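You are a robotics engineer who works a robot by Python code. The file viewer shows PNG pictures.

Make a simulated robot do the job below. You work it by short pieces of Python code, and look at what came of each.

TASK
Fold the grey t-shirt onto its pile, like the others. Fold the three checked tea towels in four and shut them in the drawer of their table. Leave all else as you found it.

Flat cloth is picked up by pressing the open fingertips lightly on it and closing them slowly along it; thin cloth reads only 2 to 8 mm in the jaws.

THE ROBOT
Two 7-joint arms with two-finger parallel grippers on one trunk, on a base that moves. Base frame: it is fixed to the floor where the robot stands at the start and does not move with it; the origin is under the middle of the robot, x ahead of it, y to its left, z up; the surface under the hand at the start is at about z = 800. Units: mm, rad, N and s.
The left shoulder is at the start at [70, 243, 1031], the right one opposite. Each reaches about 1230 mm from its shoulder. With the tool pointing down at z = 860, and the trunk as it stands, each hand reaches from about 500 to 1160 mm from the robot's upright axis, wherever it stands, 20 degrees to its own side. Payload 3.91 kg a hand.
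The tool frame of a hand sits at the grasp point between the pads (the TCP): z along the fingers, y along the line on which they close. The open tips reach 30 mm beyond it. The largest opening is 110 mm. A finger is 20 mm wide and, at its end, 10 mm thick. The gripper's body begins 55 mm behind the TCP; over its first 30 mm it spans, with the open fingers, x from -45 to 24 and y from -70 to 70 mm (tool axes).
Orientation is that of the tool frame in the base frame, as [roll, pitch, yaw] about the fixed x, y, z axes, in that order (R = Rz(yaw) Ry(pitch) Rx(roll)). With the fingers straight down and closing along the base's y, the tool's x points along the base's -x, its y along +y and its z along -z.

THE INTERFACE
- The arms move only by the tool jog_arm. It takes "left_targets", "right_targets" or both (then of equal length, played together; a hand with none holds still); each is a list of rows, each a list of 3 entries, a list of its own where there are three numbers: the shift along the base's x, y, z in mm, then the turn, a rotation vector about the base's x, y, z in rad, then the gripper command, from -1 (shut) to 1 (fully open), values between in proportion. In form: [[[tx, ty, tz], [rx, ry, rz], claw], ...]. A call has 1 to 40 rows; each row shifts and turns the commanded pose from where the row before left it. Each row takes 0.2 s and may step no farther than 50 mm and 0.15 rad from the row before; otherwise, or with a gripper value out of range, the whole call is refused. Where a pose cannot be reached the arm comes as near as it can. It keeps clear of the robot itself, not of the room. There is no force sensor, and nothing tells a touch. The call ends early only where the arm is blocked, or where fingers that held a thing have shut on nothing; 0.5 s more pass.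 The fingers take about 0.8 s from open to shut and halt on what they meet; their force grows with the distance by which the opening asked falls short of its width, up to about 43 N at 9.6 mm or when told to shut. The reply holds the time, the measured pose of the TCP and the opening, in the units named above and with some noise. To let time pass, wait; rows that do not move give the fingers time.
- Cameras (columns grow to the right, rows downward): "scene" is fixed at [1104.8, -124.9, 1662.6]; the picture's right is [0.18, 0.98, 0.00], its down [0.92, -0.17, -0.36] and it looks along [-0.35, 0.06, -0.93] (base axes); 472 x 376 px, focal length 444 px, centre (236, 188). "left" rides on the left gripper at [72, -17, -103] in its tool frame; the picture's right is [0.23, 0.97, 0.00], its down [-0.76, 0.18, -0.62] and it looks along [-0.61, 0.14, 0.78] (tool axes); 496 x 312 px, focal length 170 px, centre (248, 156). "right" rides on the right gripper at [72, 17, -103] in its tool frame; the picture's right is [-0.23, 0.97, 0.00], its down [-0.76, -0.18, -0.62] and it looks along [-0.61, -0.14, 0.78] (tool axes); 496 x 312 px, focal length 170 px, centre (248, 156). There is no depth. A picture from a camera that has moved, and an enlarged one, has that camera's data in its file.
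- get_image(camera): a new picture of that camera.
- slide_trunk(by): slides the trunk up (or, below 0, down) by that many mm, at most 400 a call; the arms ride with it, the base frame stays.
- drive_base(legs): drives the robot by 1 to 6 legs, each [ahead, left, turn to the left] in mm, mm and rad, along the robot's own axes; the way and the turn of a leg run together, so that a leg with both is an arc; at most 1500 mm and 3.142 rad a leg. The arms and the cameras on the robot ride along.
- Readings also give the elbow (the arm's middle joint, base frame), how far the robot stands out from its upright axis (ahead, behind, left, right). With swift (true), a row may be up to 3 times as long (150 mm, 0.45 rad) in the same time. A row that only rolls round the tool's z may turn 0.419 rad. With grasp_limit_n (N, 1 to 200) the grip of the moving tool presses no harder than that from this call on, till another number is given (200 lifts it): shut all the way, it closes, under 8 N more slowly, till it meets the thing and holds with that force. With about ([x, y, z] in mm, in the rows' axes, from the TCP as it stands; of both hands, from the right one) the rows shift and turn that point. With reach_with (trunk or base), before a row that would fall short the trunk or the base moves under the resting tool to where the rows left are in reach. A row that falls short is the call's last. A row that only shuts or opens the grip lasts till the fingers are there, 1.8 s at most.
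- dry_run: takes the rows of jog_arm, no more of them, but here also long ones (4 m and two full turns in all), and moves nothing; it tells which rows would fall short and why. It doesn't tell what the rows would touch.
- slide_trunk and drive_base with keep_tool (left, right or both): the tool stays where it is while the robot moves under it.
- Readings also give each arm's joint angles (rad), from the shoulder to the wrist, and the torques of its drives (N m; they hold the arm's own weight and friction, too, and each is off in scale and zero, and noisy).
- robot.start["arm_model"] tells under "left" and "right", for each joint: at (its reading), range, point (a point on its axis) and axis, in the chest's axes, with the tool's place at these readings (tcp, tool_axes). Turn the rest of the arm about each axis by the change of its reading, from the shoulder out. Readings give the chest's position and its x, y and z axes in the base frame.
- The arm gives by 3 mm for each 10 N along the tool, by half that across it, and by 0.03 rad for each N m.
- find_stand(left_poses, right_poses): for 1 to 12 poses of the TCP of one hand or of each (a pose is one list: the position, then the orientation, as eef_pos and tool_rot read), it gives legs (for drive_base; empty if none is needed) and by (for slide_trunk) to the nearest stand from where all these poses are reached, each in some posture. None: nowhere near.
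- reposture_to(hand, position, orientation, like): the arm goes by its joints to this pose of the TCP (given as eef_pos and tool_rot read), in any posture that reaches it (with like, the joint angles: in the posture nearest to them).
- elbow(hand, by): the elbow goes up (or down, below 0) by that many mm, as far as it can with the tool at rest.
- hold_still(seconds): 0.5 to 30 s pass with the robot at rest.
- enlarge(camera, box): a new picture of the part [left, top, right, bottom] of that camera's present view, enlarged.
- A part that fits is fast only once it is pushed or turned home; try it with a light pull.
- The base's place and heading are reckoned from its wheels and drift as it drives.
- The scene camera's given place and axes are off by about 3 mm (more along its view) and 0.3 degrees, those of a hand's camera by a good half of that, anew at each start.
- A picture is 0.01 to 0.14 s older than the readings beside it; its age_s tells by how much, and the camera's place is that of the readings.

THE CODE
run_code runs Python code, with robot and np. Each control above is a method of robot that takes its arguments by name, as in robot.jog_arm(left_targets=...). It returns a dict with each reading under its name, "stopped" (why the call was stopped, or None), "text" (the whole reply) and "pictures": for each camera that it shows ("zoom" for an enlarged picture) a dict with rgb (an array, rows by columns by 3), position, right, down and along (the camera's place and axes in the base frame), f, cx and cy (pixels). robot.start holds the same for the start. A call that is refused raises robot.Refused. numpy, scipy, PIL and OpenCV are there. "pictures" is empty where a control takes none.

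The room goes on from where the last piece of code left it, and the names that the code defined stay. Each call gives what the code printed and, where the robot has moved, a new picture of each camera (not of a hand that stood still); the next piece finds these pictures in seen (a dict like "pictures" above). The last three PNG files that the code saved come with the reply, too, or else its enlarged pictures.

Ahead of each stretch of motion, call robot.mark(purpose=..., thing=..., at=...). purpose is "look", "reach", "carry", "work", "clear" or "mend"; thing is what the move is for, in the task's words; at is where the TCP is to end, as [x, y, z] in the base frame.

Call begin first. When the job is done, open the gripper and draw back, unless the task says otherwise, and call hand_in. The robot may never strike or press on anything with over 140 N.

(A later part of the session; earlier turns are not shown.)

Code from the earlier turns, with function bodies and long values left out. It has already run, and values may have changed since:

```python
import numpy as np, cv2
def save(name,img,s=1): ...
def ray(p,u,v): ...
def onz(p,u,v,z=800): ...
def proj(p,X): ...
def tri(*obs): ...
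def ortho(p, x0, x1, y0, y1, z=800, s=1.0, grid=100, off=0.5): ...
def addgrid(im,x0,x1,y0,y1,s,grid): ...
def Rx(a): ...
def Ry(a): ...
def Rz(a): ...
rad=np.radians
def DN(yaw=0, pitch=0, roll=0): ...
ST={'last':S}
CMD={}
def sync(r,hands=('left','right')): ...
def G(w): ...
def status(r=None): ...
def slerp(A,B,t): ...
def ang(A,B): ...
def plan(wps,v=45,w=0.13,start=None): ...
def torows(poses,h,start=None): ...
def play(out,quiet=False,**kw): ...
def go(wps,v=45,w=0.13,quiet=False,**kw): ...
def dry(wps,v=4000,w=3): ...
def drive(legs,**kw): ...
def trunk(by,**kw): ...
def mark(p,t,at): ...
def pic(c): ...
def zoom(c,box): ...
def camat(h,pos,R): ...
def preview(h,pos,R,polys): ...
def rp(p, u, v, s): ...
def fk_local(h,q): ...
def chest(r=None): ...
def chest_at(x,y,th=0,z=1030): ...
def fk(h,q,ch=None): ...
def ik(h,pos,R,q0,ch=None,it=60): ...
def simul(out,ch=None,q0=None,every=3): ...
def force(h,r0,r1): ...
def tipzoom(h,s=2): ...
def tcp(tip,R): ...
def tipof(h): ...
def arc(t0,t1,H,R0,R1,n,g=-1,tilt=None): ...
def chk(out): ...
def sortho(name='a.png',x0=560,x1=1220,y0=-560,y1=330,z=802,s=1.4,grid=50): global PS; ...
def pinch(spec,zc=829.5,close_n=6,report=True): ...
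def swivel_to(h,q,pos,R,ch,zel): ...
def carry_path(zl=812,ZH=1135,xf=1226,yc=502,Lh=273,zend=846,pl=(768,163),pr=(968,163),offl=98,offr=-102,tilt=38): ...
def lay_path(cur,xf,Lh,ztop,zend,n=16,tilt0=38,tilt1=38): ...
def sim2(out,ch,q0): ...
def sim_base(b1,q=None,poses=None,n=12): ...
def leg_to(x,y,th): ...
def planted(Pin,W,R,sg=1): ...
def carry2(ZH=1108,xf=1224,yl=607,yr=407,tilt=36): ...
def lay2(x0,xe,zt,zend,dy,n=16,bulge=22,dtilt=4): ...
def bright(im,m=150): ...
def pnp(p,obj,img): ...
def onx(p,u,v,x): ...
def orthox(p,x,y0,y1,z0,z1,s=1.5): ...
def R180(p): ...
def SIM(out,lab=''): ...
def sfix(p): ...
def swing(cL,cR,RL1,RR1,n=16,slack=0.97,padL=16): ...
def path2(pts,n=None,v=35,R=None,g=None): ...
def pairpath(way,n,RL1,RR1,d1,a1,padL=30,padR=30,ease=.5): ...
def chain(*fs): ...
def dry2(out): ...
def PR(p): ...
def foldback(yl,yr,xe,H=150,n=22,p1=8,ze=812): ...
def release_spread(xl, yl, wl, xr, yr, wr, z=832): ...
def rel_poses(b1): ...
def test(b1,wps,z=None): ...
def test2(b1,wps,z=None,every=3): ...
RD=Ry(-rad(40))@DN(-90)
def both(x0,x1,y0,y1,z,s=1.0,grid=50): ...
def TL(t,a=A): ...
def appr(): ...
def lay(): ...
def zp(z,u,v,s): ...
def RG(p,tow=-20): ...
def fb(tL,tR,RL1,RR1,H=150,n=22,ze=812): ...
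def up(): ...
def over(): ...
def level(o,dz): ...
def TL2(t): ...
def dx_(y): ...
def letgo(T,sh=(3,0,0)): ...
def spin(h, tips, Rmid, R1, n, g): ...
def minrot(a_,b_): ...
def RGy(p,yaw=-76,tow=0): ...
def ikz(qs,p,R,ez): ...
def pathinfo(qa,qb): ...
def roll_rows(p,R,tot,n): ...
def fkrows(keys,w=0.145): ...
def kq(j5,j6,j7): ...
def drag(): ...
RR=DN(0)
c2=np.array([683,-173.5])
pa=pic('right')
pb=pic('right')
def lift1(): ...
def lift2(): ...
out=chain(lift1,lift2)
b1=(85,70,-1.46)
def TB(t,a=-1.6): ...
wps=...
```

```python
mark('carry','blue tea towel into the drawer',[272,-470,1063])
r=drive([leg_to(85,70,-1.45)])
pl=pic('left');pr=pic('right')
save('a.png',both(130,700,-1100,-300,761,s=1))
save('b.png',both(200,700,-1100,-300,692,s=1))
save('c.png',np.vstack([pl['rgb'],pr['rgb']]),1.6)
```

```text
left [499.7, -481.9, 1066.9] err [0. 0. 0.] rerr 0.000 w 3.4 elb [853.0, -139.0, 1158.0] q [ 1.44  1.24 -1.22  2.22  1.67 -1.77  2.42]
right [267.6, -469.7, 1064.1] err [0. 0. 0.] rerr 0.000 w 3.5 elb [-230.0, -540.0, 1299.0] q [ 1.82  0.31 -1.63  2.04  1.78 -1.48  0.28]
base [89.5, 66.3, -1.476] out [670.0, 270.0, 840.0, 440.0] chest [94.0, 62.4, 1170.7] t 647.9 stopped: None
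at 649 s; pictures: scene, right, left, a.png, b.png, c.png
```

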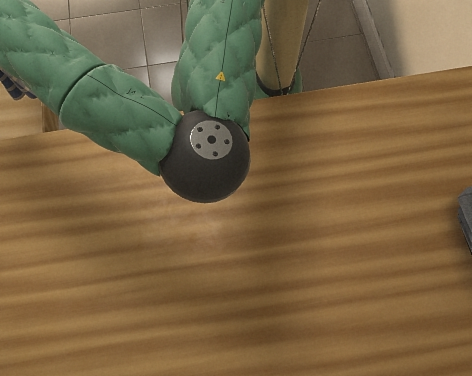

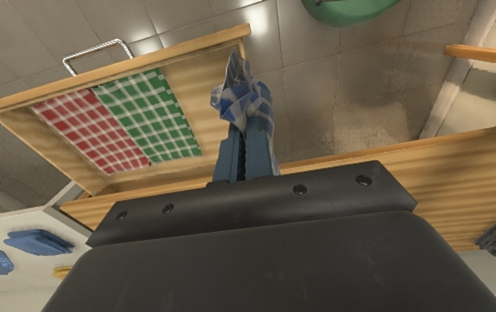

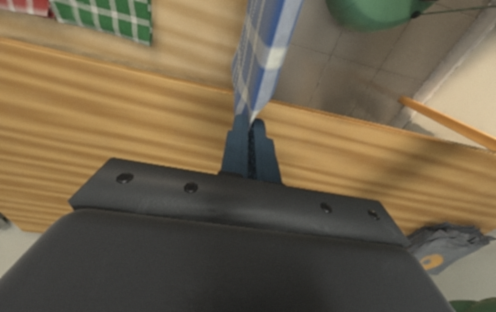

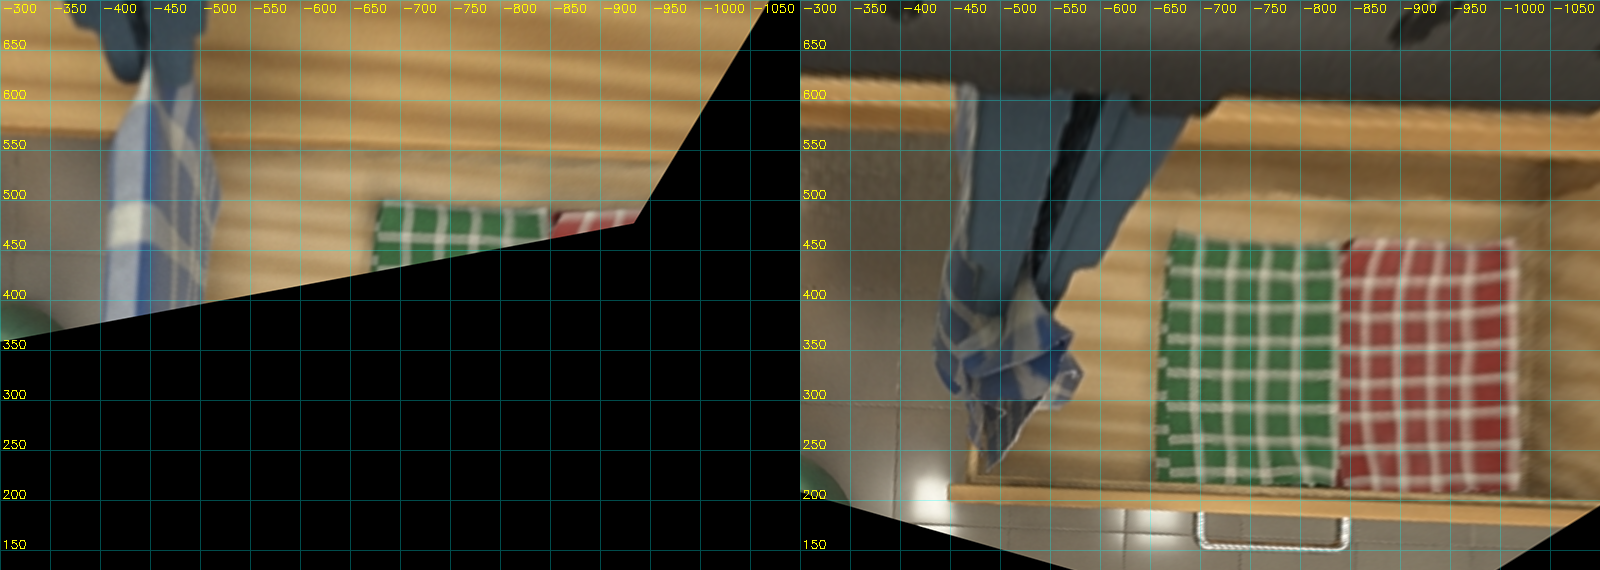

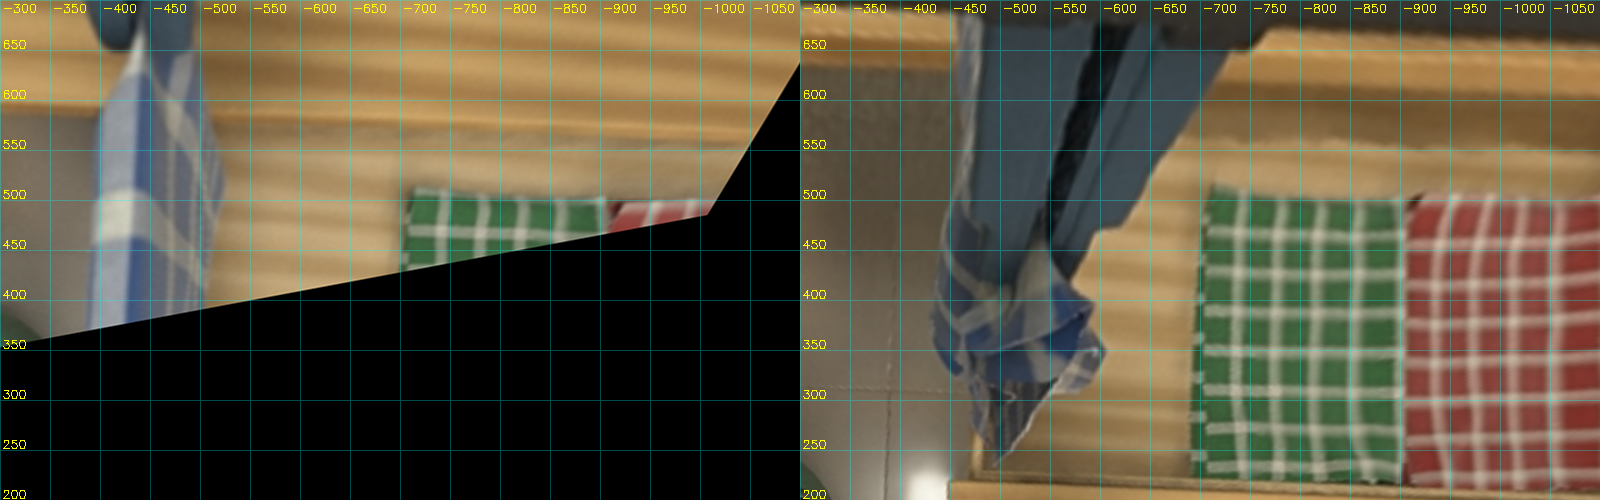

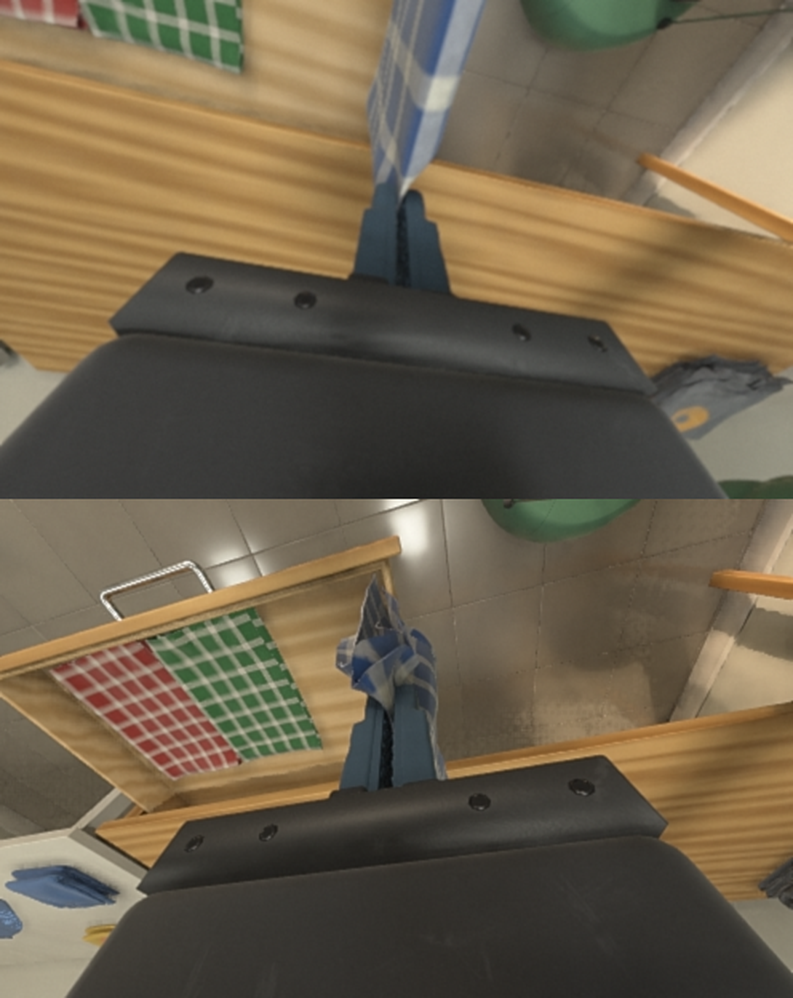

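```python
A=-2.2;T=TB(-14,A);T0=TB(0,A)
def dx_(y): return (y+530)*np.tan(rad(-A))
def pr_(y,z,u_): return [499+dx_(y),y-9,z+u_],[266+dx_(y),y,z]
P1=[pr_(-640,975,4),pr_(-752,905,4),pr_(-768,868,4)]
P2=[pr_(-745,850,4),pr_(-700,828,4),pr_(-635,793,4),pr_(-575,755,3),pr_(-525,713,1)]
out=chain(lambda:path2(dict(left=[p[0] for p in P1],right=[p[1] for p in P1]),n=13,R=T0),
          lambda:path2(dict(left=[p[0] for p in P2],right=[p[1] for p in P2]),n=18,R=T))
chk(out);SIM(out)
if dry2(out):
    mark('carry','blue tea towel into the drawer',out['right'][-1][0])
    r=play(out)
    pl=pic('left');pr=pic('right')
    save('a.png',np.vstack([pl['rgb'],pr['rgb']]),1.9)
```

```text
left 31 max step 33.0 0.016
right 31 max step 33.0 0.016
 left err 0.001 elb y -344.0 -145.0 zmin 1048.0 q end [ 1.05  1.17 -1.47  2.11  0.97 -1.24  2.47] qmin [ 1.05  0.78 -1.47  1.48  0.97 -1.77  2.13] qmax [ 1.44  1.19 -1.24  2.16  1.65 -1.24  2.47]
 right err 0.001 elb y -560.0 -542.0 zmin 1118.0 q end [ 1.49  0.24 -1.98  1.92  1.1  -1.28  0.38] qmin [ 1.49  0.24 -1.98  1.37  1.1  -1.48 -0.32] qmax [ 1.8   0.33 -1.65  1.99  1.77 -1.26  0.38]
every row is in reach
left [496.4, -525.3, 743.2] err [-1.5  1.4  0.1] rerr 0.004 w 3.4 elb [839.0, -139.0, 1055.0] q [ 1.04  1.18 -1.46  2.13  0.96 -1.24  2.48]
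right [266.4, -516.1, 742.1] err [-0.1  1.6 -0. ] rerr 0.004 w 3.5 elb [-191.0, -558.0, 1118.0] q [ 1.49  0.24 -1.98  1.94  1.08 -1.29  0.4 ]
base [89.5, 66.2, -1.476] out [690.0, 270.0, 820.0, 420.0] chest [93.9, 62.3, 1173.1] t 656.1 stopped: None
at 656 s; pictures: scene, right, left, a.png
```

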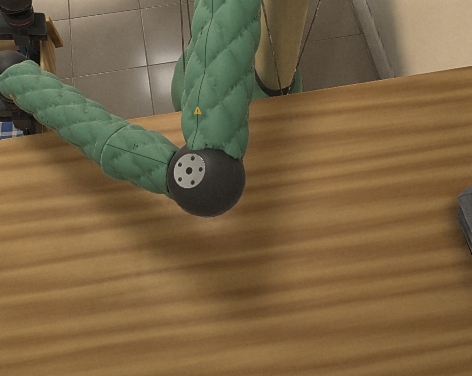

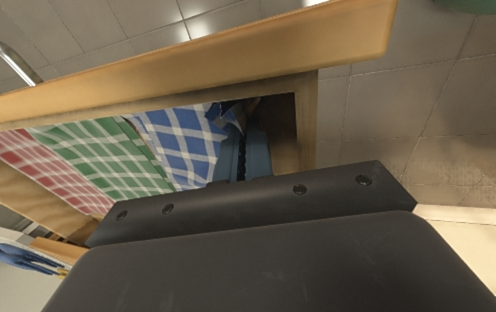

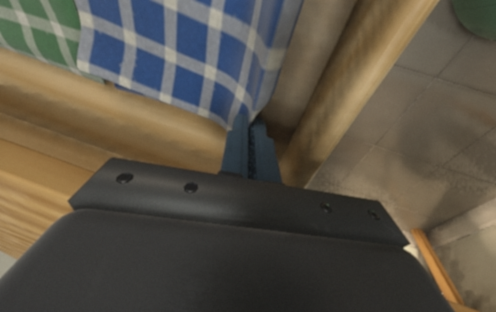

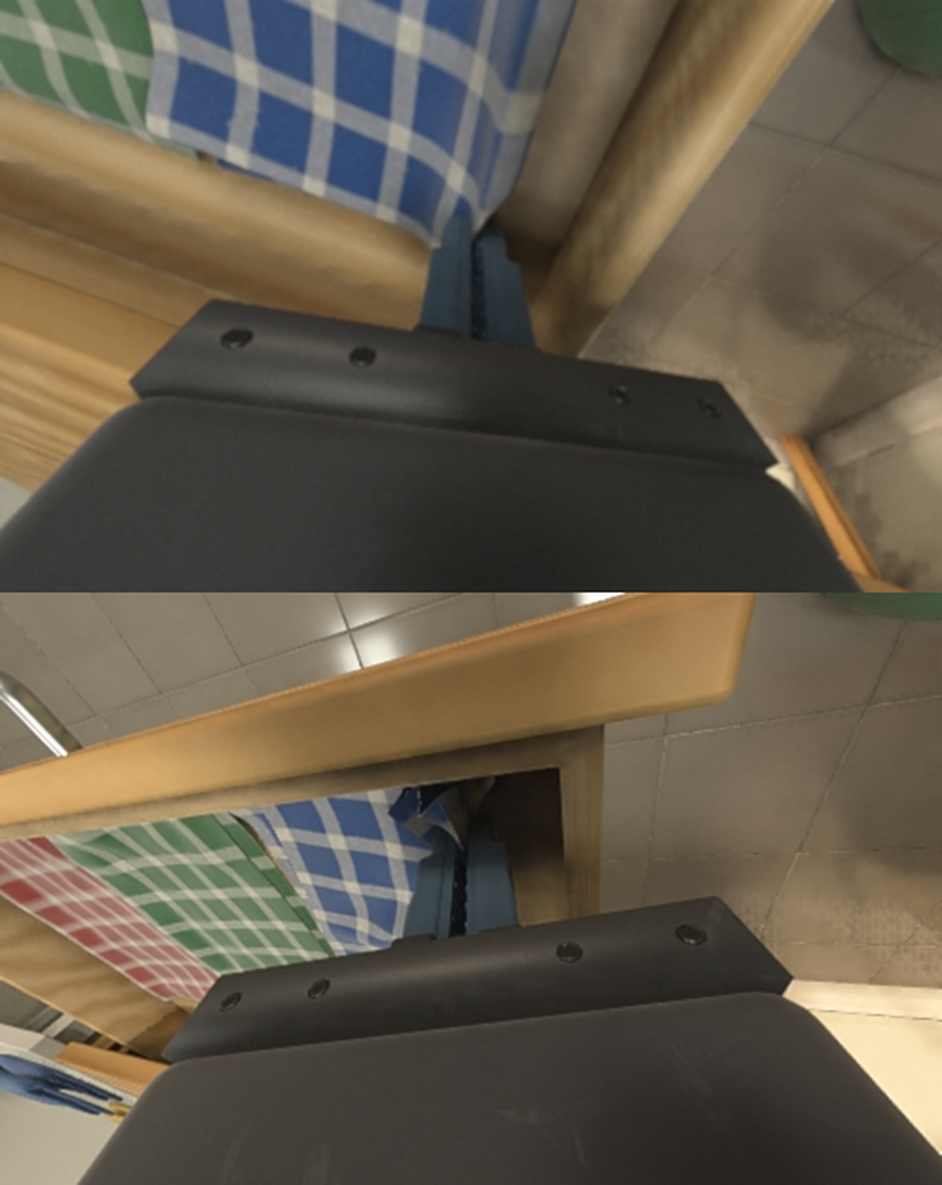

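```python
axl=T['left'][:,2];axr=T['right'][:,2];pL=CMD['left'][0]+[2,4,0];pR=CMD['right'][0]+[2,4,0]
mark('clear','blue tea towel in the drawer',[315,-560,930])
out=plan([dict(left=(pL,None,15),right=(pR,None,15),n=3),dict(left=(),right=(),n=1),
      dict(left=(pL-axl*40,None,18),right=(pR-axr*40,None,18),n=3),
      dict(left=(pL-axl*75,),right=(pR-axr*75,),n=2),
      dict(left=([535,-570,960],T0['left'],40),right=([310,-560,930],T0['right'],60),n=5)])
chk(out);SIM(out)
if dry2(out):
    r=play(out)
    pl=pic('left');pr=pic('right')
    save('a.png',np.vstack([pl['rgb'],pr['rgb']]),1.9)
    save('b.png',both(190,590,-800,-440,692,s=2))
```

```text
left 14 max step 32.6 0.049
right 14 max step 27.6 0.049
 left err 0.001 elb y -182.0 -125.0 zmin 1049.0 q end [ 1.33  1.14 -1.32  2.01  1.45 -1.68  2.28] qmin [ 1.04  1.14 -1.47  2.01  0.96 -1.68  2.28] qmax [ 1.33  1.23 -1.32  2.21  1.45 -1.23  2.47]
 right err 0.001 elb y -560.0 -557.0 zmin 1116.0 q end [ 1.63  0.24 -1.74  1.8   1.59 -1.41  0.11] qmin [ 1.49  0.23 -1.98  1.8   1.09 -1.41  0.11] qmax [ 1.63  0.25 -1.74  2.01  1.59 -1.28  0.41]
every row is in reach
left [532.7, -569.9, 959.9] err [-2.3  0.1 -0.1] rerr 0.005 w 40.0 elb [837.0, -176.0, 1120.0] q [ 1.33  1.15 -1.31  2.03  1.45 -1.69  2.3 ]
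right [308.6, -560.7, 929.4] err [-1.4 -0.7 -0.6] rerr 0.005 w 60.0 elb [-192.0, -560.0, 1199.0] q [ 1.63  0.25 -1.72  1.82  1.59 -1.42  0.13]
base [89.5, 66.2, -1.476] out [740.0, 270.0, 820.0, 400.0] chest [93.7, 61.2, 1170.8] t 660.2 stopped: None
at 660 s; pictures: scene, right, left, a.png, b.png
```

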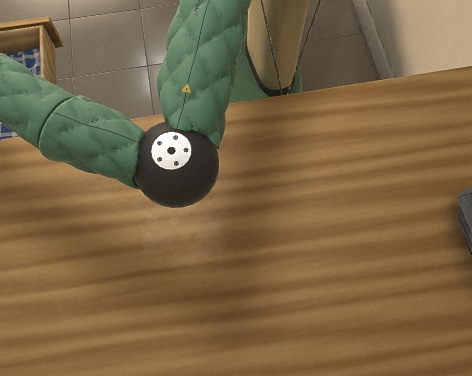

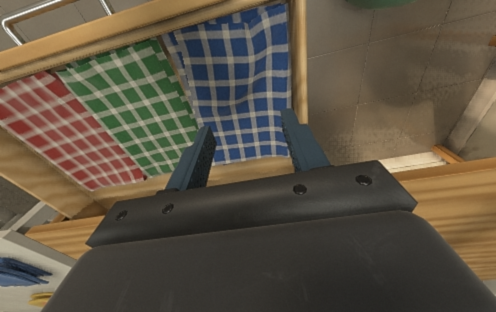

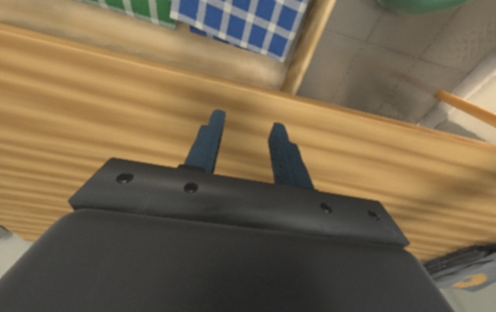

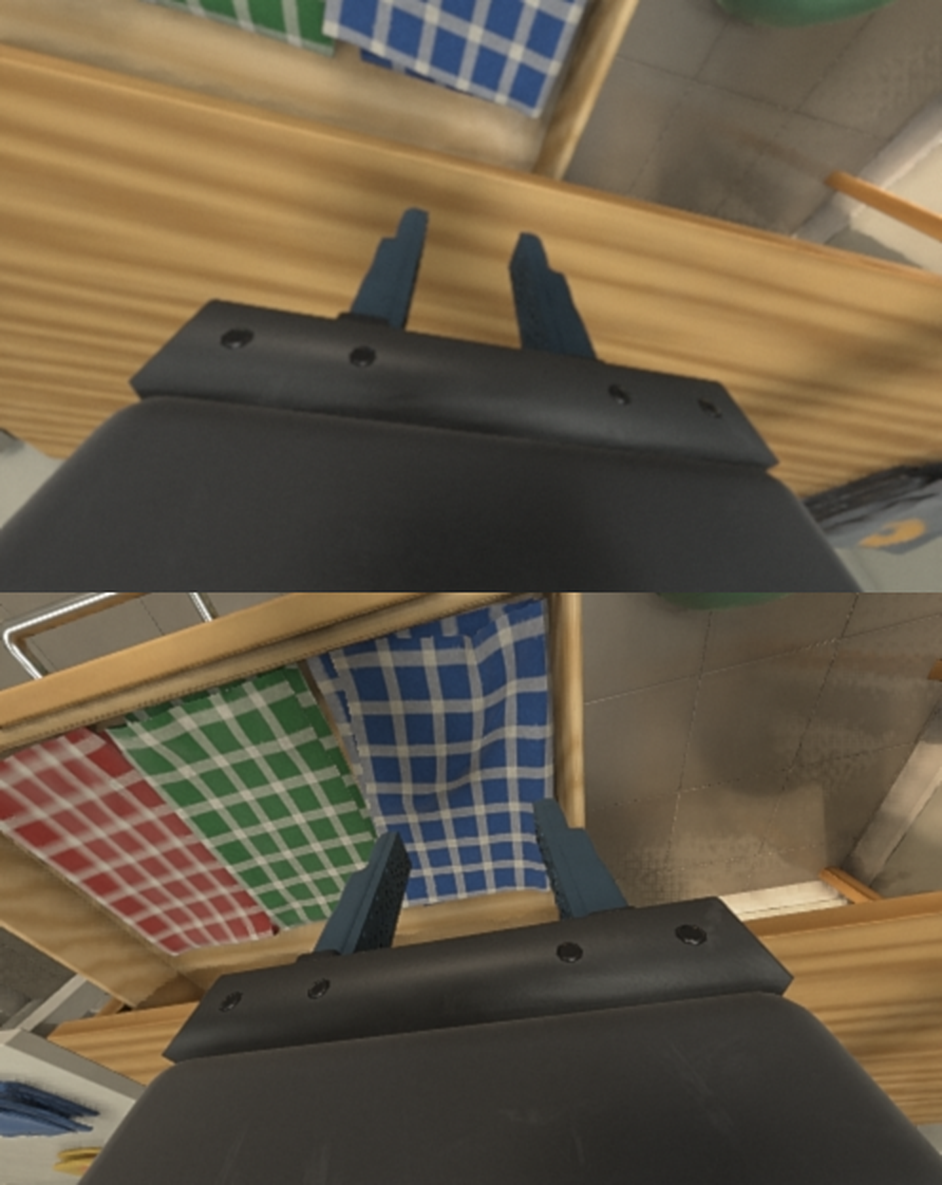

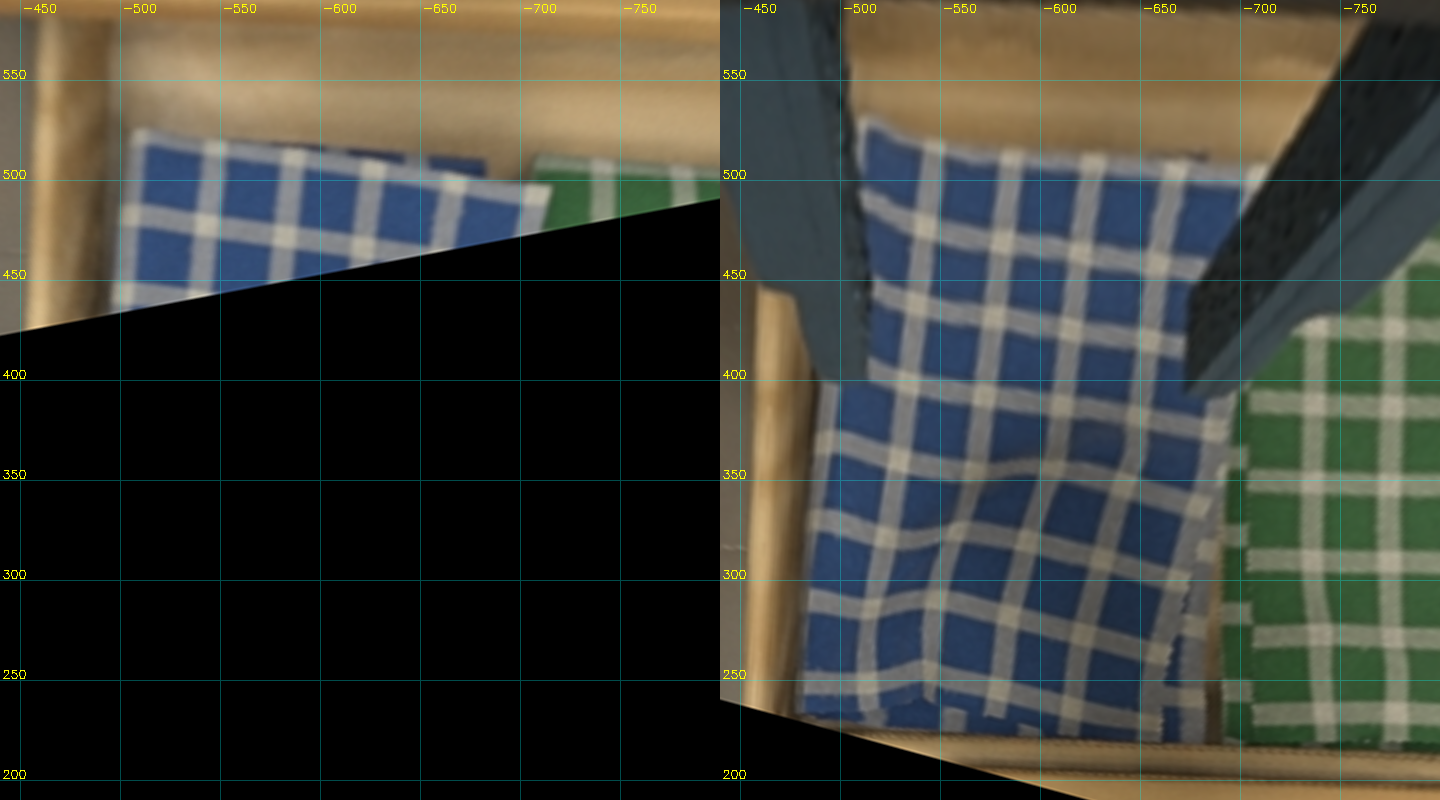

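```python
ZA=zoom('right',[150,0,320,175]);save('a.png',ZA['rgb'],2.2)
ZB=zoom('left',[150,0,330,80]);save('b.png',ZB['rgb'],2)
ZC=zoom('scene',[0,20,80,150]);save('c.png',ZC['rgb'],2)
```

```text
at 660 s; pictures: a.png, b.png, c.png
```

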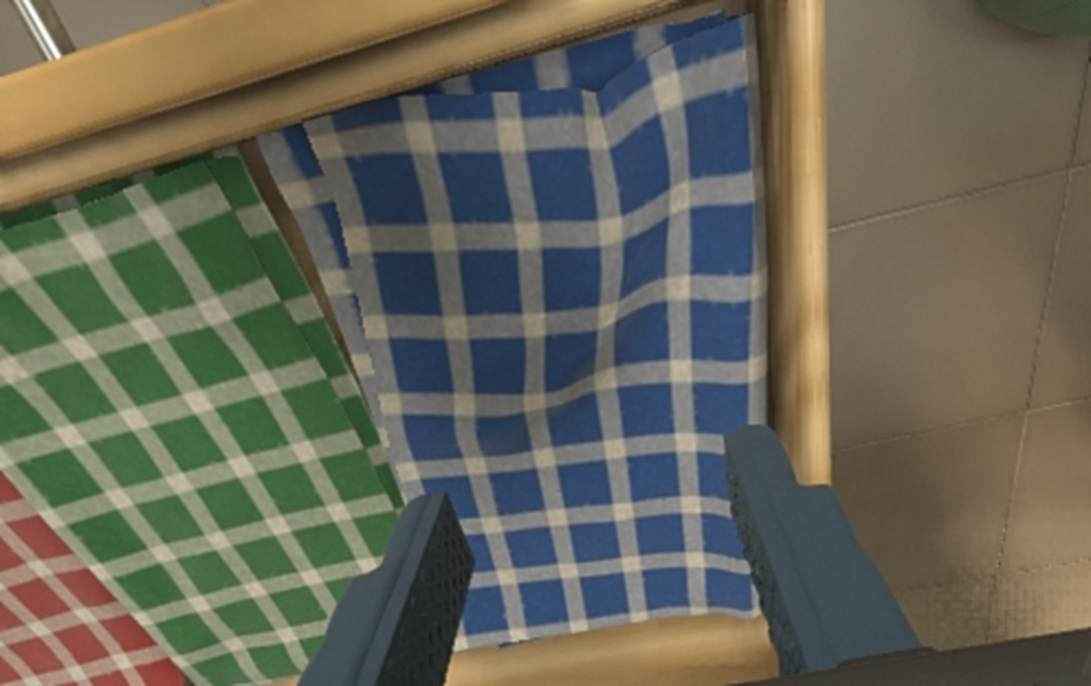

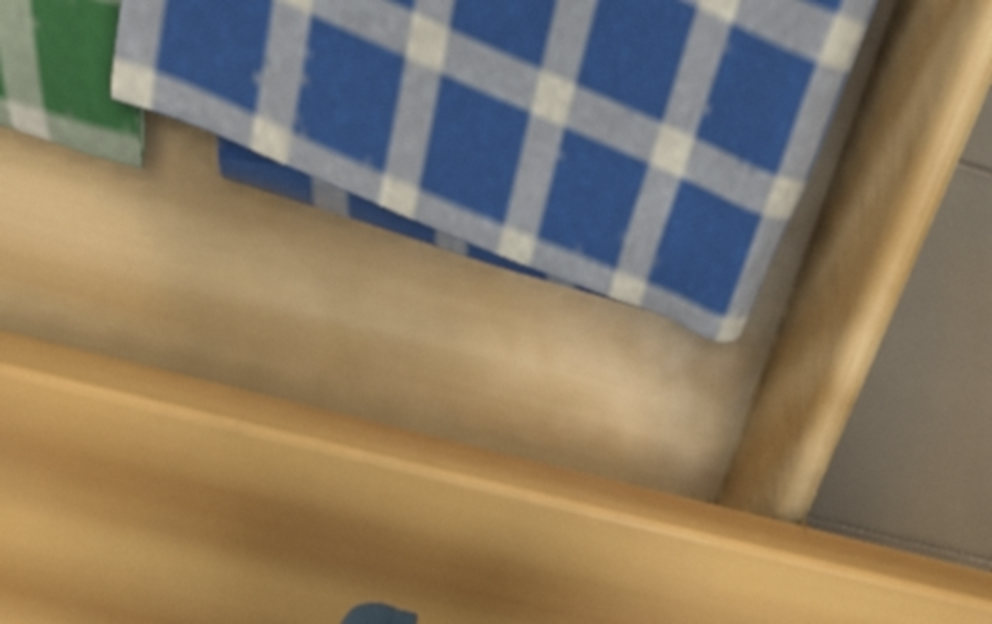

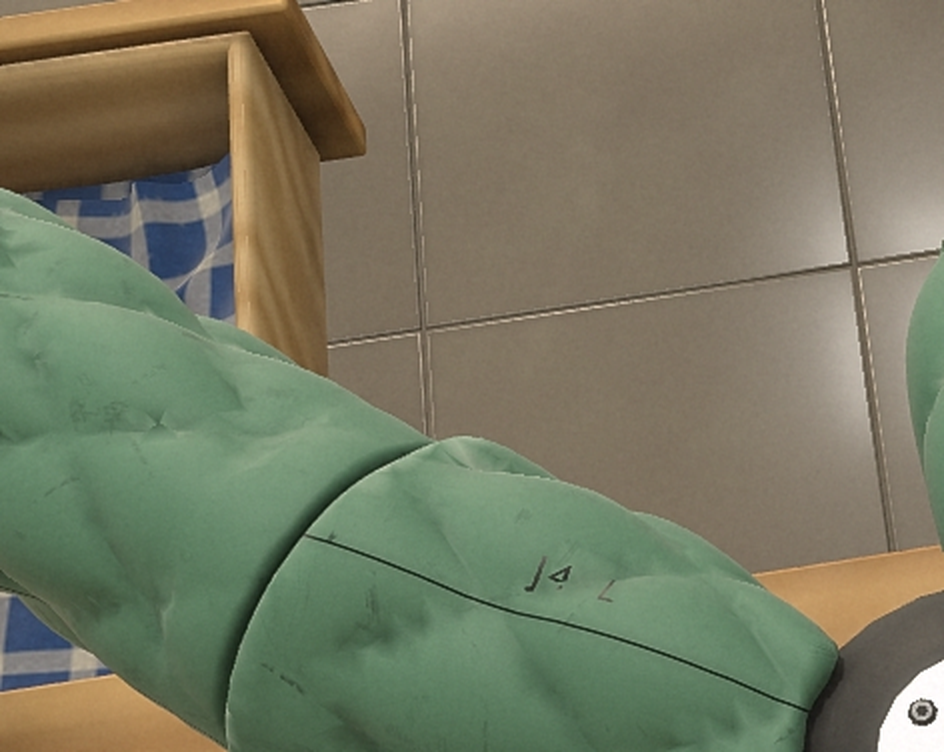

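```python
import inspect
status()
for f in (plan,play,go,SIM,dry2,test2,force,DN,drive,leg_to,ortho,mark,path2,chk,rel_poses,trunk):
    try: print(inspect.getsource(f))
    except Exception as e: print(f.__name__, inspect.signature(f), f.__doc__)
pl=pic('left'); pr=pic('right'); ps=pic('scene')
save('l',pl['rgb'],2); save('r',pr['rgb'],2); save('s',ps['rgb'],2)
```

```text
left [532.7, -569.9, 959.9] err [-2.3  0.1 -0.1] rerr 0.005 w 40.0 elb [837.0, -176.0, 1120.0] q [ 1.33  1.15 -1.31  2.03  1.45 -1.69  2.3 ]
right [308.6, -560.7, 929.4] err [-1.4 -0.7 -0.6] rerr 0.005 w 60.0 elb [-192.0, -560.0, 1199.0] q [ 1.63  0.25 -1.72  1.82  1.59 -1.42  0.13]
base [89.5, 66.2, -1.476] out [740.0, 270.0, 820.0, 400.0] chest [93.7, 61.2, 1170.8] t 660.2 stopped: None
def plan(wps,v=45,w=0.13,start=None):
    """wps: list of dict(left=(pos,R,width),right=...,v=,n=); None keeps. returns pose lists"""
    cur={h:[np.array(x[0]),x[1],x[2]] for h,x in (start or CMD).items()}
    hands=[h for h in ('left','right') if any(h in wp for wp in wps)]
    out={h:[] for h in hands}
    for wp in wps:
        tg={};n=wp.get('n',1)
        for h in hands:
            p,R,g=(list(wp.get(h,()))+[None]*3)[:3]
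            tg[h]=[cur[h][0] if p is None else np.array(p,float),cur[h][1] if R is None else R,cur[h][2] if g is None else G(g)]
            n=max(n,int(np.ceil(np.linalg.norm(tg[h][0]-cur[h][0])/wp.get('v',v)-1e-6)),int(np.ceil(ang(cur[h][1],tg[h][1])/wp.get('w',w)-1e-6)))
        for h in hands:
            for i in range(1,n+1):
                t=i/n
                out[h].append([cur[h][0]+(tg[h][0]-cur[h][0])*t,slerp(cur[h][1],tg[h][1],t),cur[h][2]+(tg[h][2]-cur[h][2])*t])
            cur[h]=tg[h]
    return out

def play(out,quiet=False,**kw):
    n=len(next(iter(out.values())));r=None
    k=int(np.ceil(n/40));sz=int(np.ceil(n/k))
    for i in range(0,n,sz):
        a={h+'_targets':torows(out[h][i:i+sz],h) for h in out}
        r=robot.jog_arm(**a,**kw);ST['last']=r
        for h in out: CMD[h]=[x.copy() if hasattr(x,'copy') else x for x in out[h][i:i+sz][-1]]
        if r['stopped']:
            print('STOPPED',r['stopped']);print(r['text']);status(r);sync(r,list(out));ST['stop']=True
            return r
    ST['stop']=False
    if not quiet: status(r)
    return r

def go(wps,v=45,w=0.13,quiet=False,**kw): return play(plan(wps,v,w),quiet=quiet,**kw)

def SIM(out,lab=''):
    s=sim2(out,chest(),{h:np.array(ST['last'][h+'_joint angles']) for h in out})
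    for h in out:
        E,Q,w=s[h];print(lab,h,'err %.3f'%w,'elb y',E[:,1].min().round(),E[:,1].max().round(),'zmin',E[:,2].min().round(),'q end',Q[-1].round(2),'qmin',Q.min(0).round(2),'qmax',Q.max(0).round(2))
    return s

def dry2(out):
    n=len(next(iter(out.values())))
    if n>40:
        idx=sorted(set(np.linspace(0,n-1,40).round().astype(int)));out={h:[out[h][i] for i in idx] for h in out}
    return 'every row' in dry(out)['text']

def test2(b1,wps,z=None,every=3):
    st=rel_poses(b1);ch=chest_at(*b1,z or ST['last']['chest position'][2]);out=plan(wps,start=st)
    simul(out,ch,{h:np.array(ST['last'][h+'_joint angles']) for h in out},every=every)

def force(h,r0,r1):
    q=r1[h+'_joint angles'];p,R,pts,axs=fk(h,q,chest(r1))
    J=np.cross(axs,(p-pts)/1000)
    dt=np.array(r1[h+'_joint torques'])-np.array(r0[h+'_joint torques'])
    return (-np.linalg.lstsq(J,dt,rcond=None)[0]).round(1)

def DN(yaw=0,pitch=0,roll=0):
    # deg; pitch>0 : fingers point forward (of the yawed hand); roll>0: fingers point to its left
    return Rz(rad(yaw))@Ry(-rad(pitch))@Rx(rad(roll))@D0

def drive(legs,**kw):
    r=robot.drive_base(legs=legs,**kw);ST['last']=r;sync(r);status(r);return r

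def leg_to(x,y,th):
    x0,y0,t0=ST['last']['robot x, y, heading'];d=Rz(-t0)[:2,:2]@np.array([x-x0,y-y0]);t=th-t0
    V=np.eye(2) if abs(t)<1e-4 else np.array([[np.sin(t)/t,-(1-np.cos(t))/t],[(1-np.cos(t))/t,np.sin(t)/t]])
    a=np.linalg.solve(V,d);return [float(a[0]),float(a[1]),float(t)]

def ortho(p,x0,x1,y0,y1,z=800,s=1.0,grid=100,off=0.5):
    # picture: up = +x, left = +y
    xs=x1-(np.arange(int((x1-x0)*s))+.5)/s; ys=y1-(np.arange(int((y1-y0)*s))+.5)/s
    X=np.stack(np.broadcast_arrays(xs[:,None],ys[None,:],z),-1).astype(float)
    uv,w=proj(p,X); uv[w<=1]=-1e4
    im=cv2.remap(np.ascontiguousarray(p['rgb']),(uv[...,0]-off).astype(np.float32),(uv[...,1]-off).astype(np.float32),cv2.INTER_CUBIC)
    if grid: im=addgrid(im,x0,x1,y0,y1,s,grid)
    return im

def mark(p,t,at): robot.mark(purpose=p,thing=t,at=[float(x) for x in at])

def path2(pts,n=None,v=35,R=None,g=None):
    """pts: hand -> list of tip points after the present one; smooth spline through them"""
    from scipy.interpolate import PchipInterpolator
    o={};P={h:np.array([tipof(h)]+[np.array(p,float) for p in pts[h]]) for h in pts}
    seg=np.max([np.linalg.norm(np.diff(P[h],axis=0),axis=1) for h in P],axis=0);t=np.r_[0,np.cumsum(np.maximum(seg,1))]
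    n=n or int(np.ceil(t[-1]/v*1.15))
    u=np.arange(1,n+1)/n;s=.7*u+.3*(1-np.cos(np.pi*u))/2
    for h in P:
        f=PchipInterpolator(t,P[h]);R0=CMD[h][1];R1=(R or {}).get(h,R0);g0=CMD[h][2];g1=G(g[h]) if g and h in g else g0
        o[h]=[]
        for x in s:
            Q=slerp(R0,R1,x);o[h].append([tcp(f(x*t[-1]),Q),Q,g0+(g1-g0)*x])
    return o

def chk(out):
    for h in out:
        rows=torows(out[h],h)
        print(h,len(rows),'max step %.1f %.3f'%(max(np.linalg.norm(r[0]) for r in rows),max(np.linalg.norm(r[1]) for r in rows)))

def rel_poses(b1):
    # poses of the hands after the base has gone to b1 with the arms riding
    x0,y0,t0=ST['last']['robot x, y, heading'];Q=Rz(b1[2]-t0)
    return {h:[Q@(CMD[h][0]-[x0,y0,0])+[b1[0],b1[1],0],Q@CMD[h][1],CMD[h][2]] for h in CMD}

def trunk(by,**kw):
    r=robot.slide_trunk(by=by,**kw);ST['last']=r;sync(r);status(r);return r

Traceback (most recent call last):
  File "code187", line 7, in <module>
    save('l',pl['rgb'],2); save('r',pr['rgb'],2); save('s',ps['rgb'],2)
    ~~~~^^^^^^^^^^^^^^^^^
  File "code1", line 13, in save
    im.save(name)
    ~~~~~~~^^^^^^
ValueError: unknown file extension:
at 660 s; pictures: none, as the robot has not moved
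```

```python
save('l.png',pl['rgb'],2); save('r.png',pr['rgb'],2); save('s.png',ps['rgb'],2)
print(RD.round(3))
for p in (pl,pr): print(np.round(p['position']),np.round(p['along'],2))
print(ST['last']['text'])
```

```text
[[-0.     0.766  0.643]
 [ 1.     0.     0.   ]
 [-0.     0.643 -0.766]]
[ 455. -585. 1059.] [ 0.66  0.11 -0.75]
[ 236. -541. 1032.] [ 0.6  -0.16 -0.78]
clock: 660.2
left_eef_pos: [532.7, -569.9, 959.9]
left_tool_rot: [3.142, 0.056, 3.102]
left_width: 40.0
left_joint angles: [1.326, 1.154, -1.306, 2.033, 1.45, -1.686, 2.297]
left_joint torques: [32.0, 8.64, 13.53, 0.68, 0.01, 0.09, 0.19]
left_elbow: [837.0, -176.0, 1120.0]
right_eef_pos: [308.6, -560.7, 929.4]
right_tool_rot: [3.138, 0.003, 3.105]
right_width: 60.0
right_joint angles: [1.634, 0.246, -1.723, 1.822, 1.59, -1.415, 0.131]
right_joint torques: [44.64, -1.37, 18.45, -3.12, -0.24, -0.3, 0.11]
right_elbow: [-192.0, -560.0, 1199.0]
left joints allow a turn about the tool's z of: [5.236, -0.698]
right joints allow a turn about the tool's z of: [2.793, -2.967]
trunk travel left (down, up): [-616.0, 324.0]
robot x, y, heading: [89.5, 66.2, -1.476]
stands out: [740.0, 270.0, 820.0, 400.0]
chest position: [93.7, 61.2, 1170.8]
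chest axes: [[0.093, -0.9956, -0.0096], [0.9957, 0.0931, -0.0036], [0.0045, -0.0092, 0.9999]]
at 660 s; pictures: l.png, r.png, s.png
```

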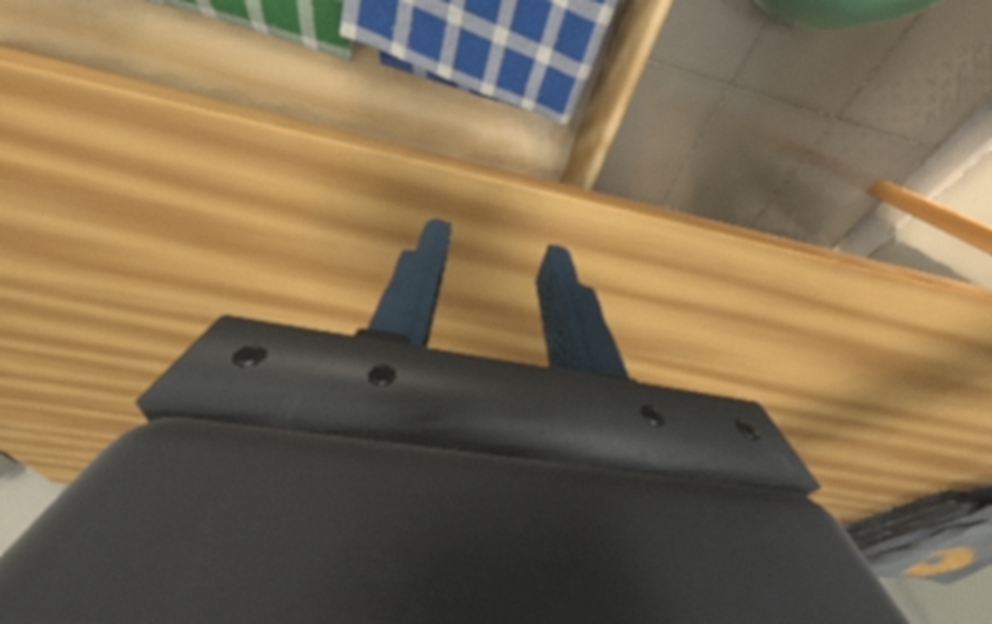

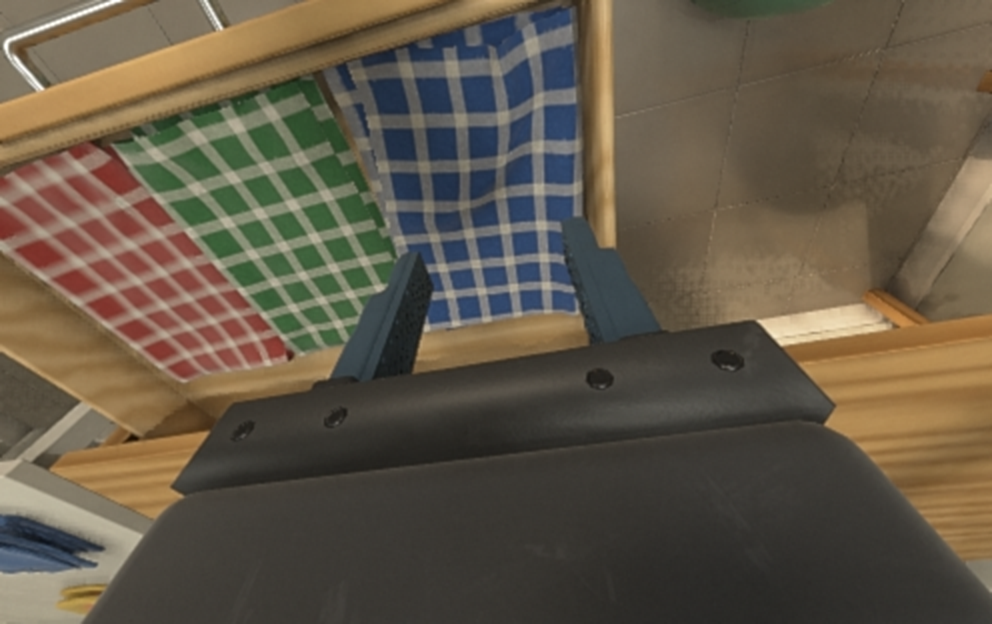

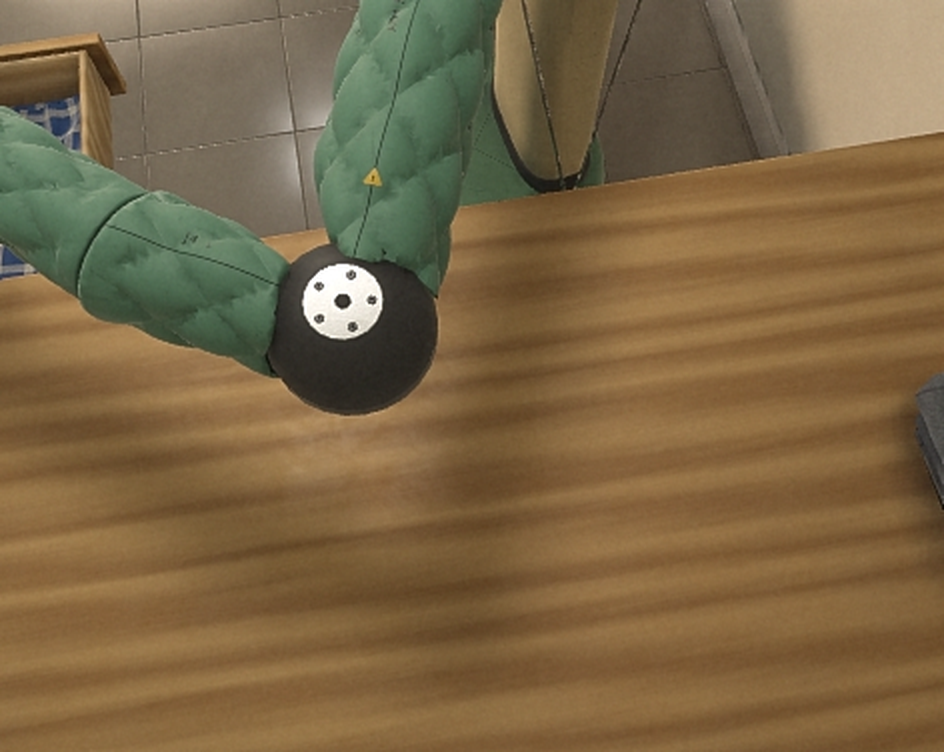

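```python
im=ortho(pr,60,360,-1000,-400,767,2.0,50); save('o1.png',im,1)
im=ortho(pr,60,360,-1000,-400,718,2.0,50); save('o2.png',im,1)
RP=DN(-2.2,50)
print(RP.round(3))
u=np.array([np.cos(rad(-2.2)),np.sin(rad(-2.2)),0])
t0=np.array([178,-807,738.])
pre=t0-70*RP[:,2]
o1=path2({'right':[(215,-680,880),pre]},R={'right':RP},g={'right':0})
chk(o1)
st={h:[x for x in CMD[h]] for h in CMD}; st['right']=o1['right'][-1]
o2=plan([dict(right=(tcp(t0,RP),RP,0),v=20),dict(right=(tcp(t0+365*u,RP),RP,0),v=25)],start=st)
oo={'right':o1['right']+o2['right']}
s=SIM(oo); print(dry2(oo))
print(s['right'][0][::3].round())
print(np.array([p[0]+30*p[1][:,2] for p in o1['right']]).round())
```

```text
[[-0.642  0.038  0.765]
 [ 0.025  0.999 -0.029]
 [-0.766  0.    -0.643]]
right 12 max step 33.1 0.085
 right err 0.001 elb y -559.0 -460.0 zmin 968.0 q end [ 1.19 -0.09 -1.45  0.78  1.85 -0.73 -0.91] qmin [ 1.12 -0.09 -1.72  0.78  1.55 -1.37 -0.96] qmax [ 1.61  0.67 -1.39  1.81  1.93 -0.71  0.08]
every row is in reach
True
[[-212. -559. 1190.]
 [-302. -539. 1155.]
 [-375. -506. 1102.]
 [-406. -475. 1037.]
 [-395. -464.  989.]
 [-360. -475.  971.]
 [-303. -497.  969.]
 [-241. -514.  968.]
 [-172. -523.  969.]
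 [ -97. -522.  971.]
 [ -10. -509.  976.]]
[[ 296. -577.  899.]
 [ 280. -597.  898.]
 [ 262. -619.  894.]
 [ 244. -642.  890.]
 [ 226. -666.  884.]
 [ 207. -690.  877.]
 [ 190. -714.  866.]
 [ 173. -736.  851.]
 [ 158. -757.  834.]
 [ 145. -775.  816.]
 [ 134. -791.  799.]
 [ 124. -805.  783.]]
at 660 s; pictures: scene, o1.png, o2.png
```

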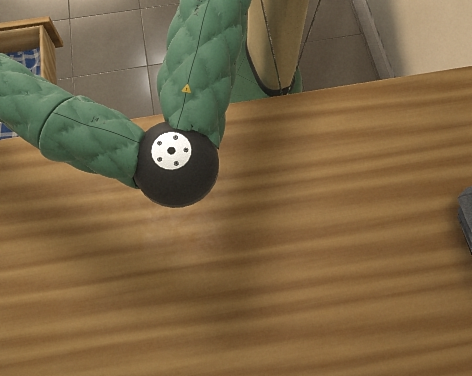

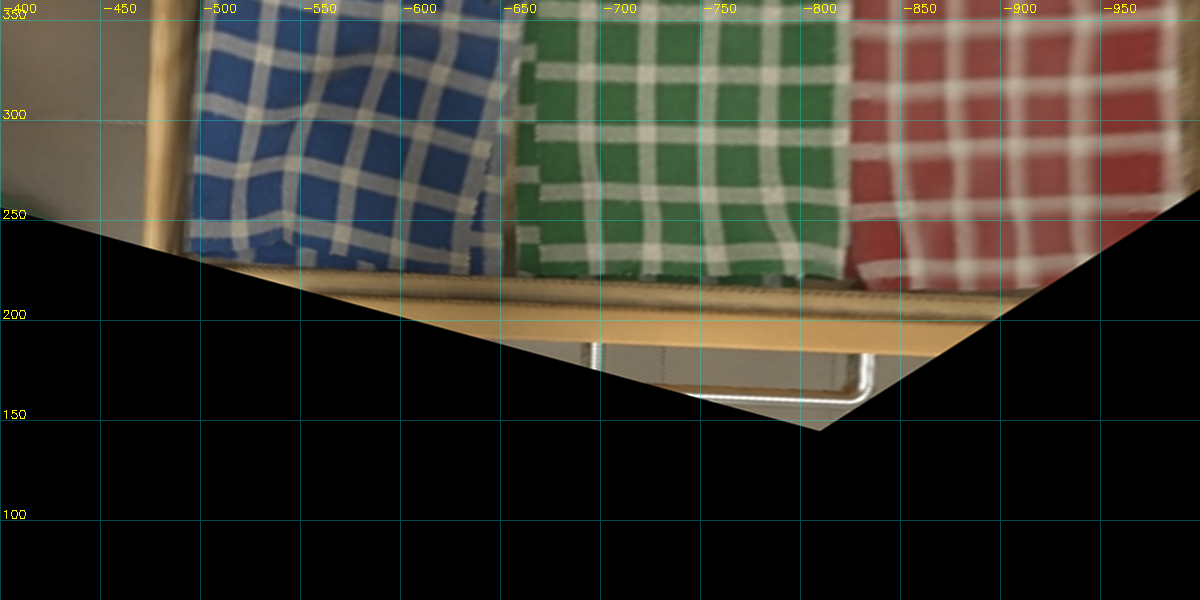

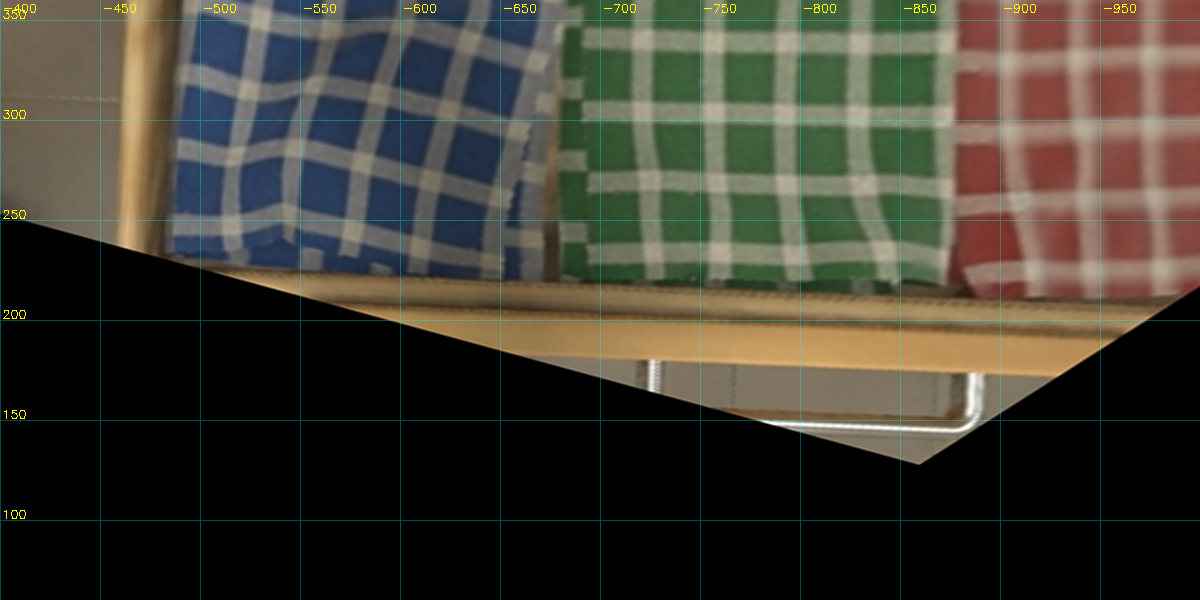

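```python
RP=DN(-2.2,46)
t0=np.array([172,-807,740.])
mark('reach','drawer',tcp(t0,RP))
o1=path2({'right':[(215,-690,872),(150,-790,795),t0]},R={'right':RP},g={'right':0})
# finish the turn before the last approach
n=len(o1['right']);R0=CMD['right'][1]
tips=[p[0]+30*p[1][:,2] for p in o1['right']]
for i in range(n):
    f=min(1,(i+1)/(n-3));Q=slerp(R0,RP,f);o1['right'][i][1]=Q;o1['right'][i][0]=tcp(tips[i],Q);o1['right'][i][2]=CMD['right'][2]+(G(0)-CMD['right'][2])*f
chk(o1);print(np.array(tips).round());SIM(o1)
assert dry2(o1)
r0=play(o1)
pr=pic('right');save('r.png',pr['rgb'],2)
```

```text
right 13 max step 38.4 0.080
[[ 296. -578.  899.]
 [ 281. -598.  897.]
 [ 265. -620.  893.]
 [ 248. -644.  887.]
 [ 230. -668.  880.]
 [ 213. -693.  871.]
 [ 194. -719.  859.]
 [ 174. -745.  842.]
 [ 159. -768.  823.]
 [ 151. -785.  803.]
 [ 152. -796.  783.]
 [ 160. -803.  761.]
 [ 172. -807.  740.]]
 right err 0.000 elb y -558.0 -473.0 zmin 985.0 q end [ 1.16  0.57 -1.45  1.4   1.85 -0.8  -0.89] qmin [ 1.16  0.3  -1.71  1.4   1.54 -1.35 -0.89] qmax [ 1.61  0.65 -1.44  1.82  1.85 -0.8   0.08]
every row is in reach
left [533.1, -570.0, 959.8] err [-1.9  0.  -0.2] rerr 0.005 w 40.0 elb [838.0, -174.0, 1120.0] q [ 1.33  1.16 -1.31  2.03  1.45 -1.68  2.29]
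right [149.1, -806.6, 761.2] err [-1.3 -0.4  0.4] rerr 0.006 w 0.0 elb [-370.0, -478.0, 986.0] q [ 1.16  0.58 -1.44  1.43  1.83 -0.79 -0.87]
base [89.5, 66.2, -1.476] out [930.0, 270.0, 820.0, 600.0] chest [91.7, 61.0, 1170.5] t 664.0 stopped: None
at 664 s; pictures: scene, right, r.png
```

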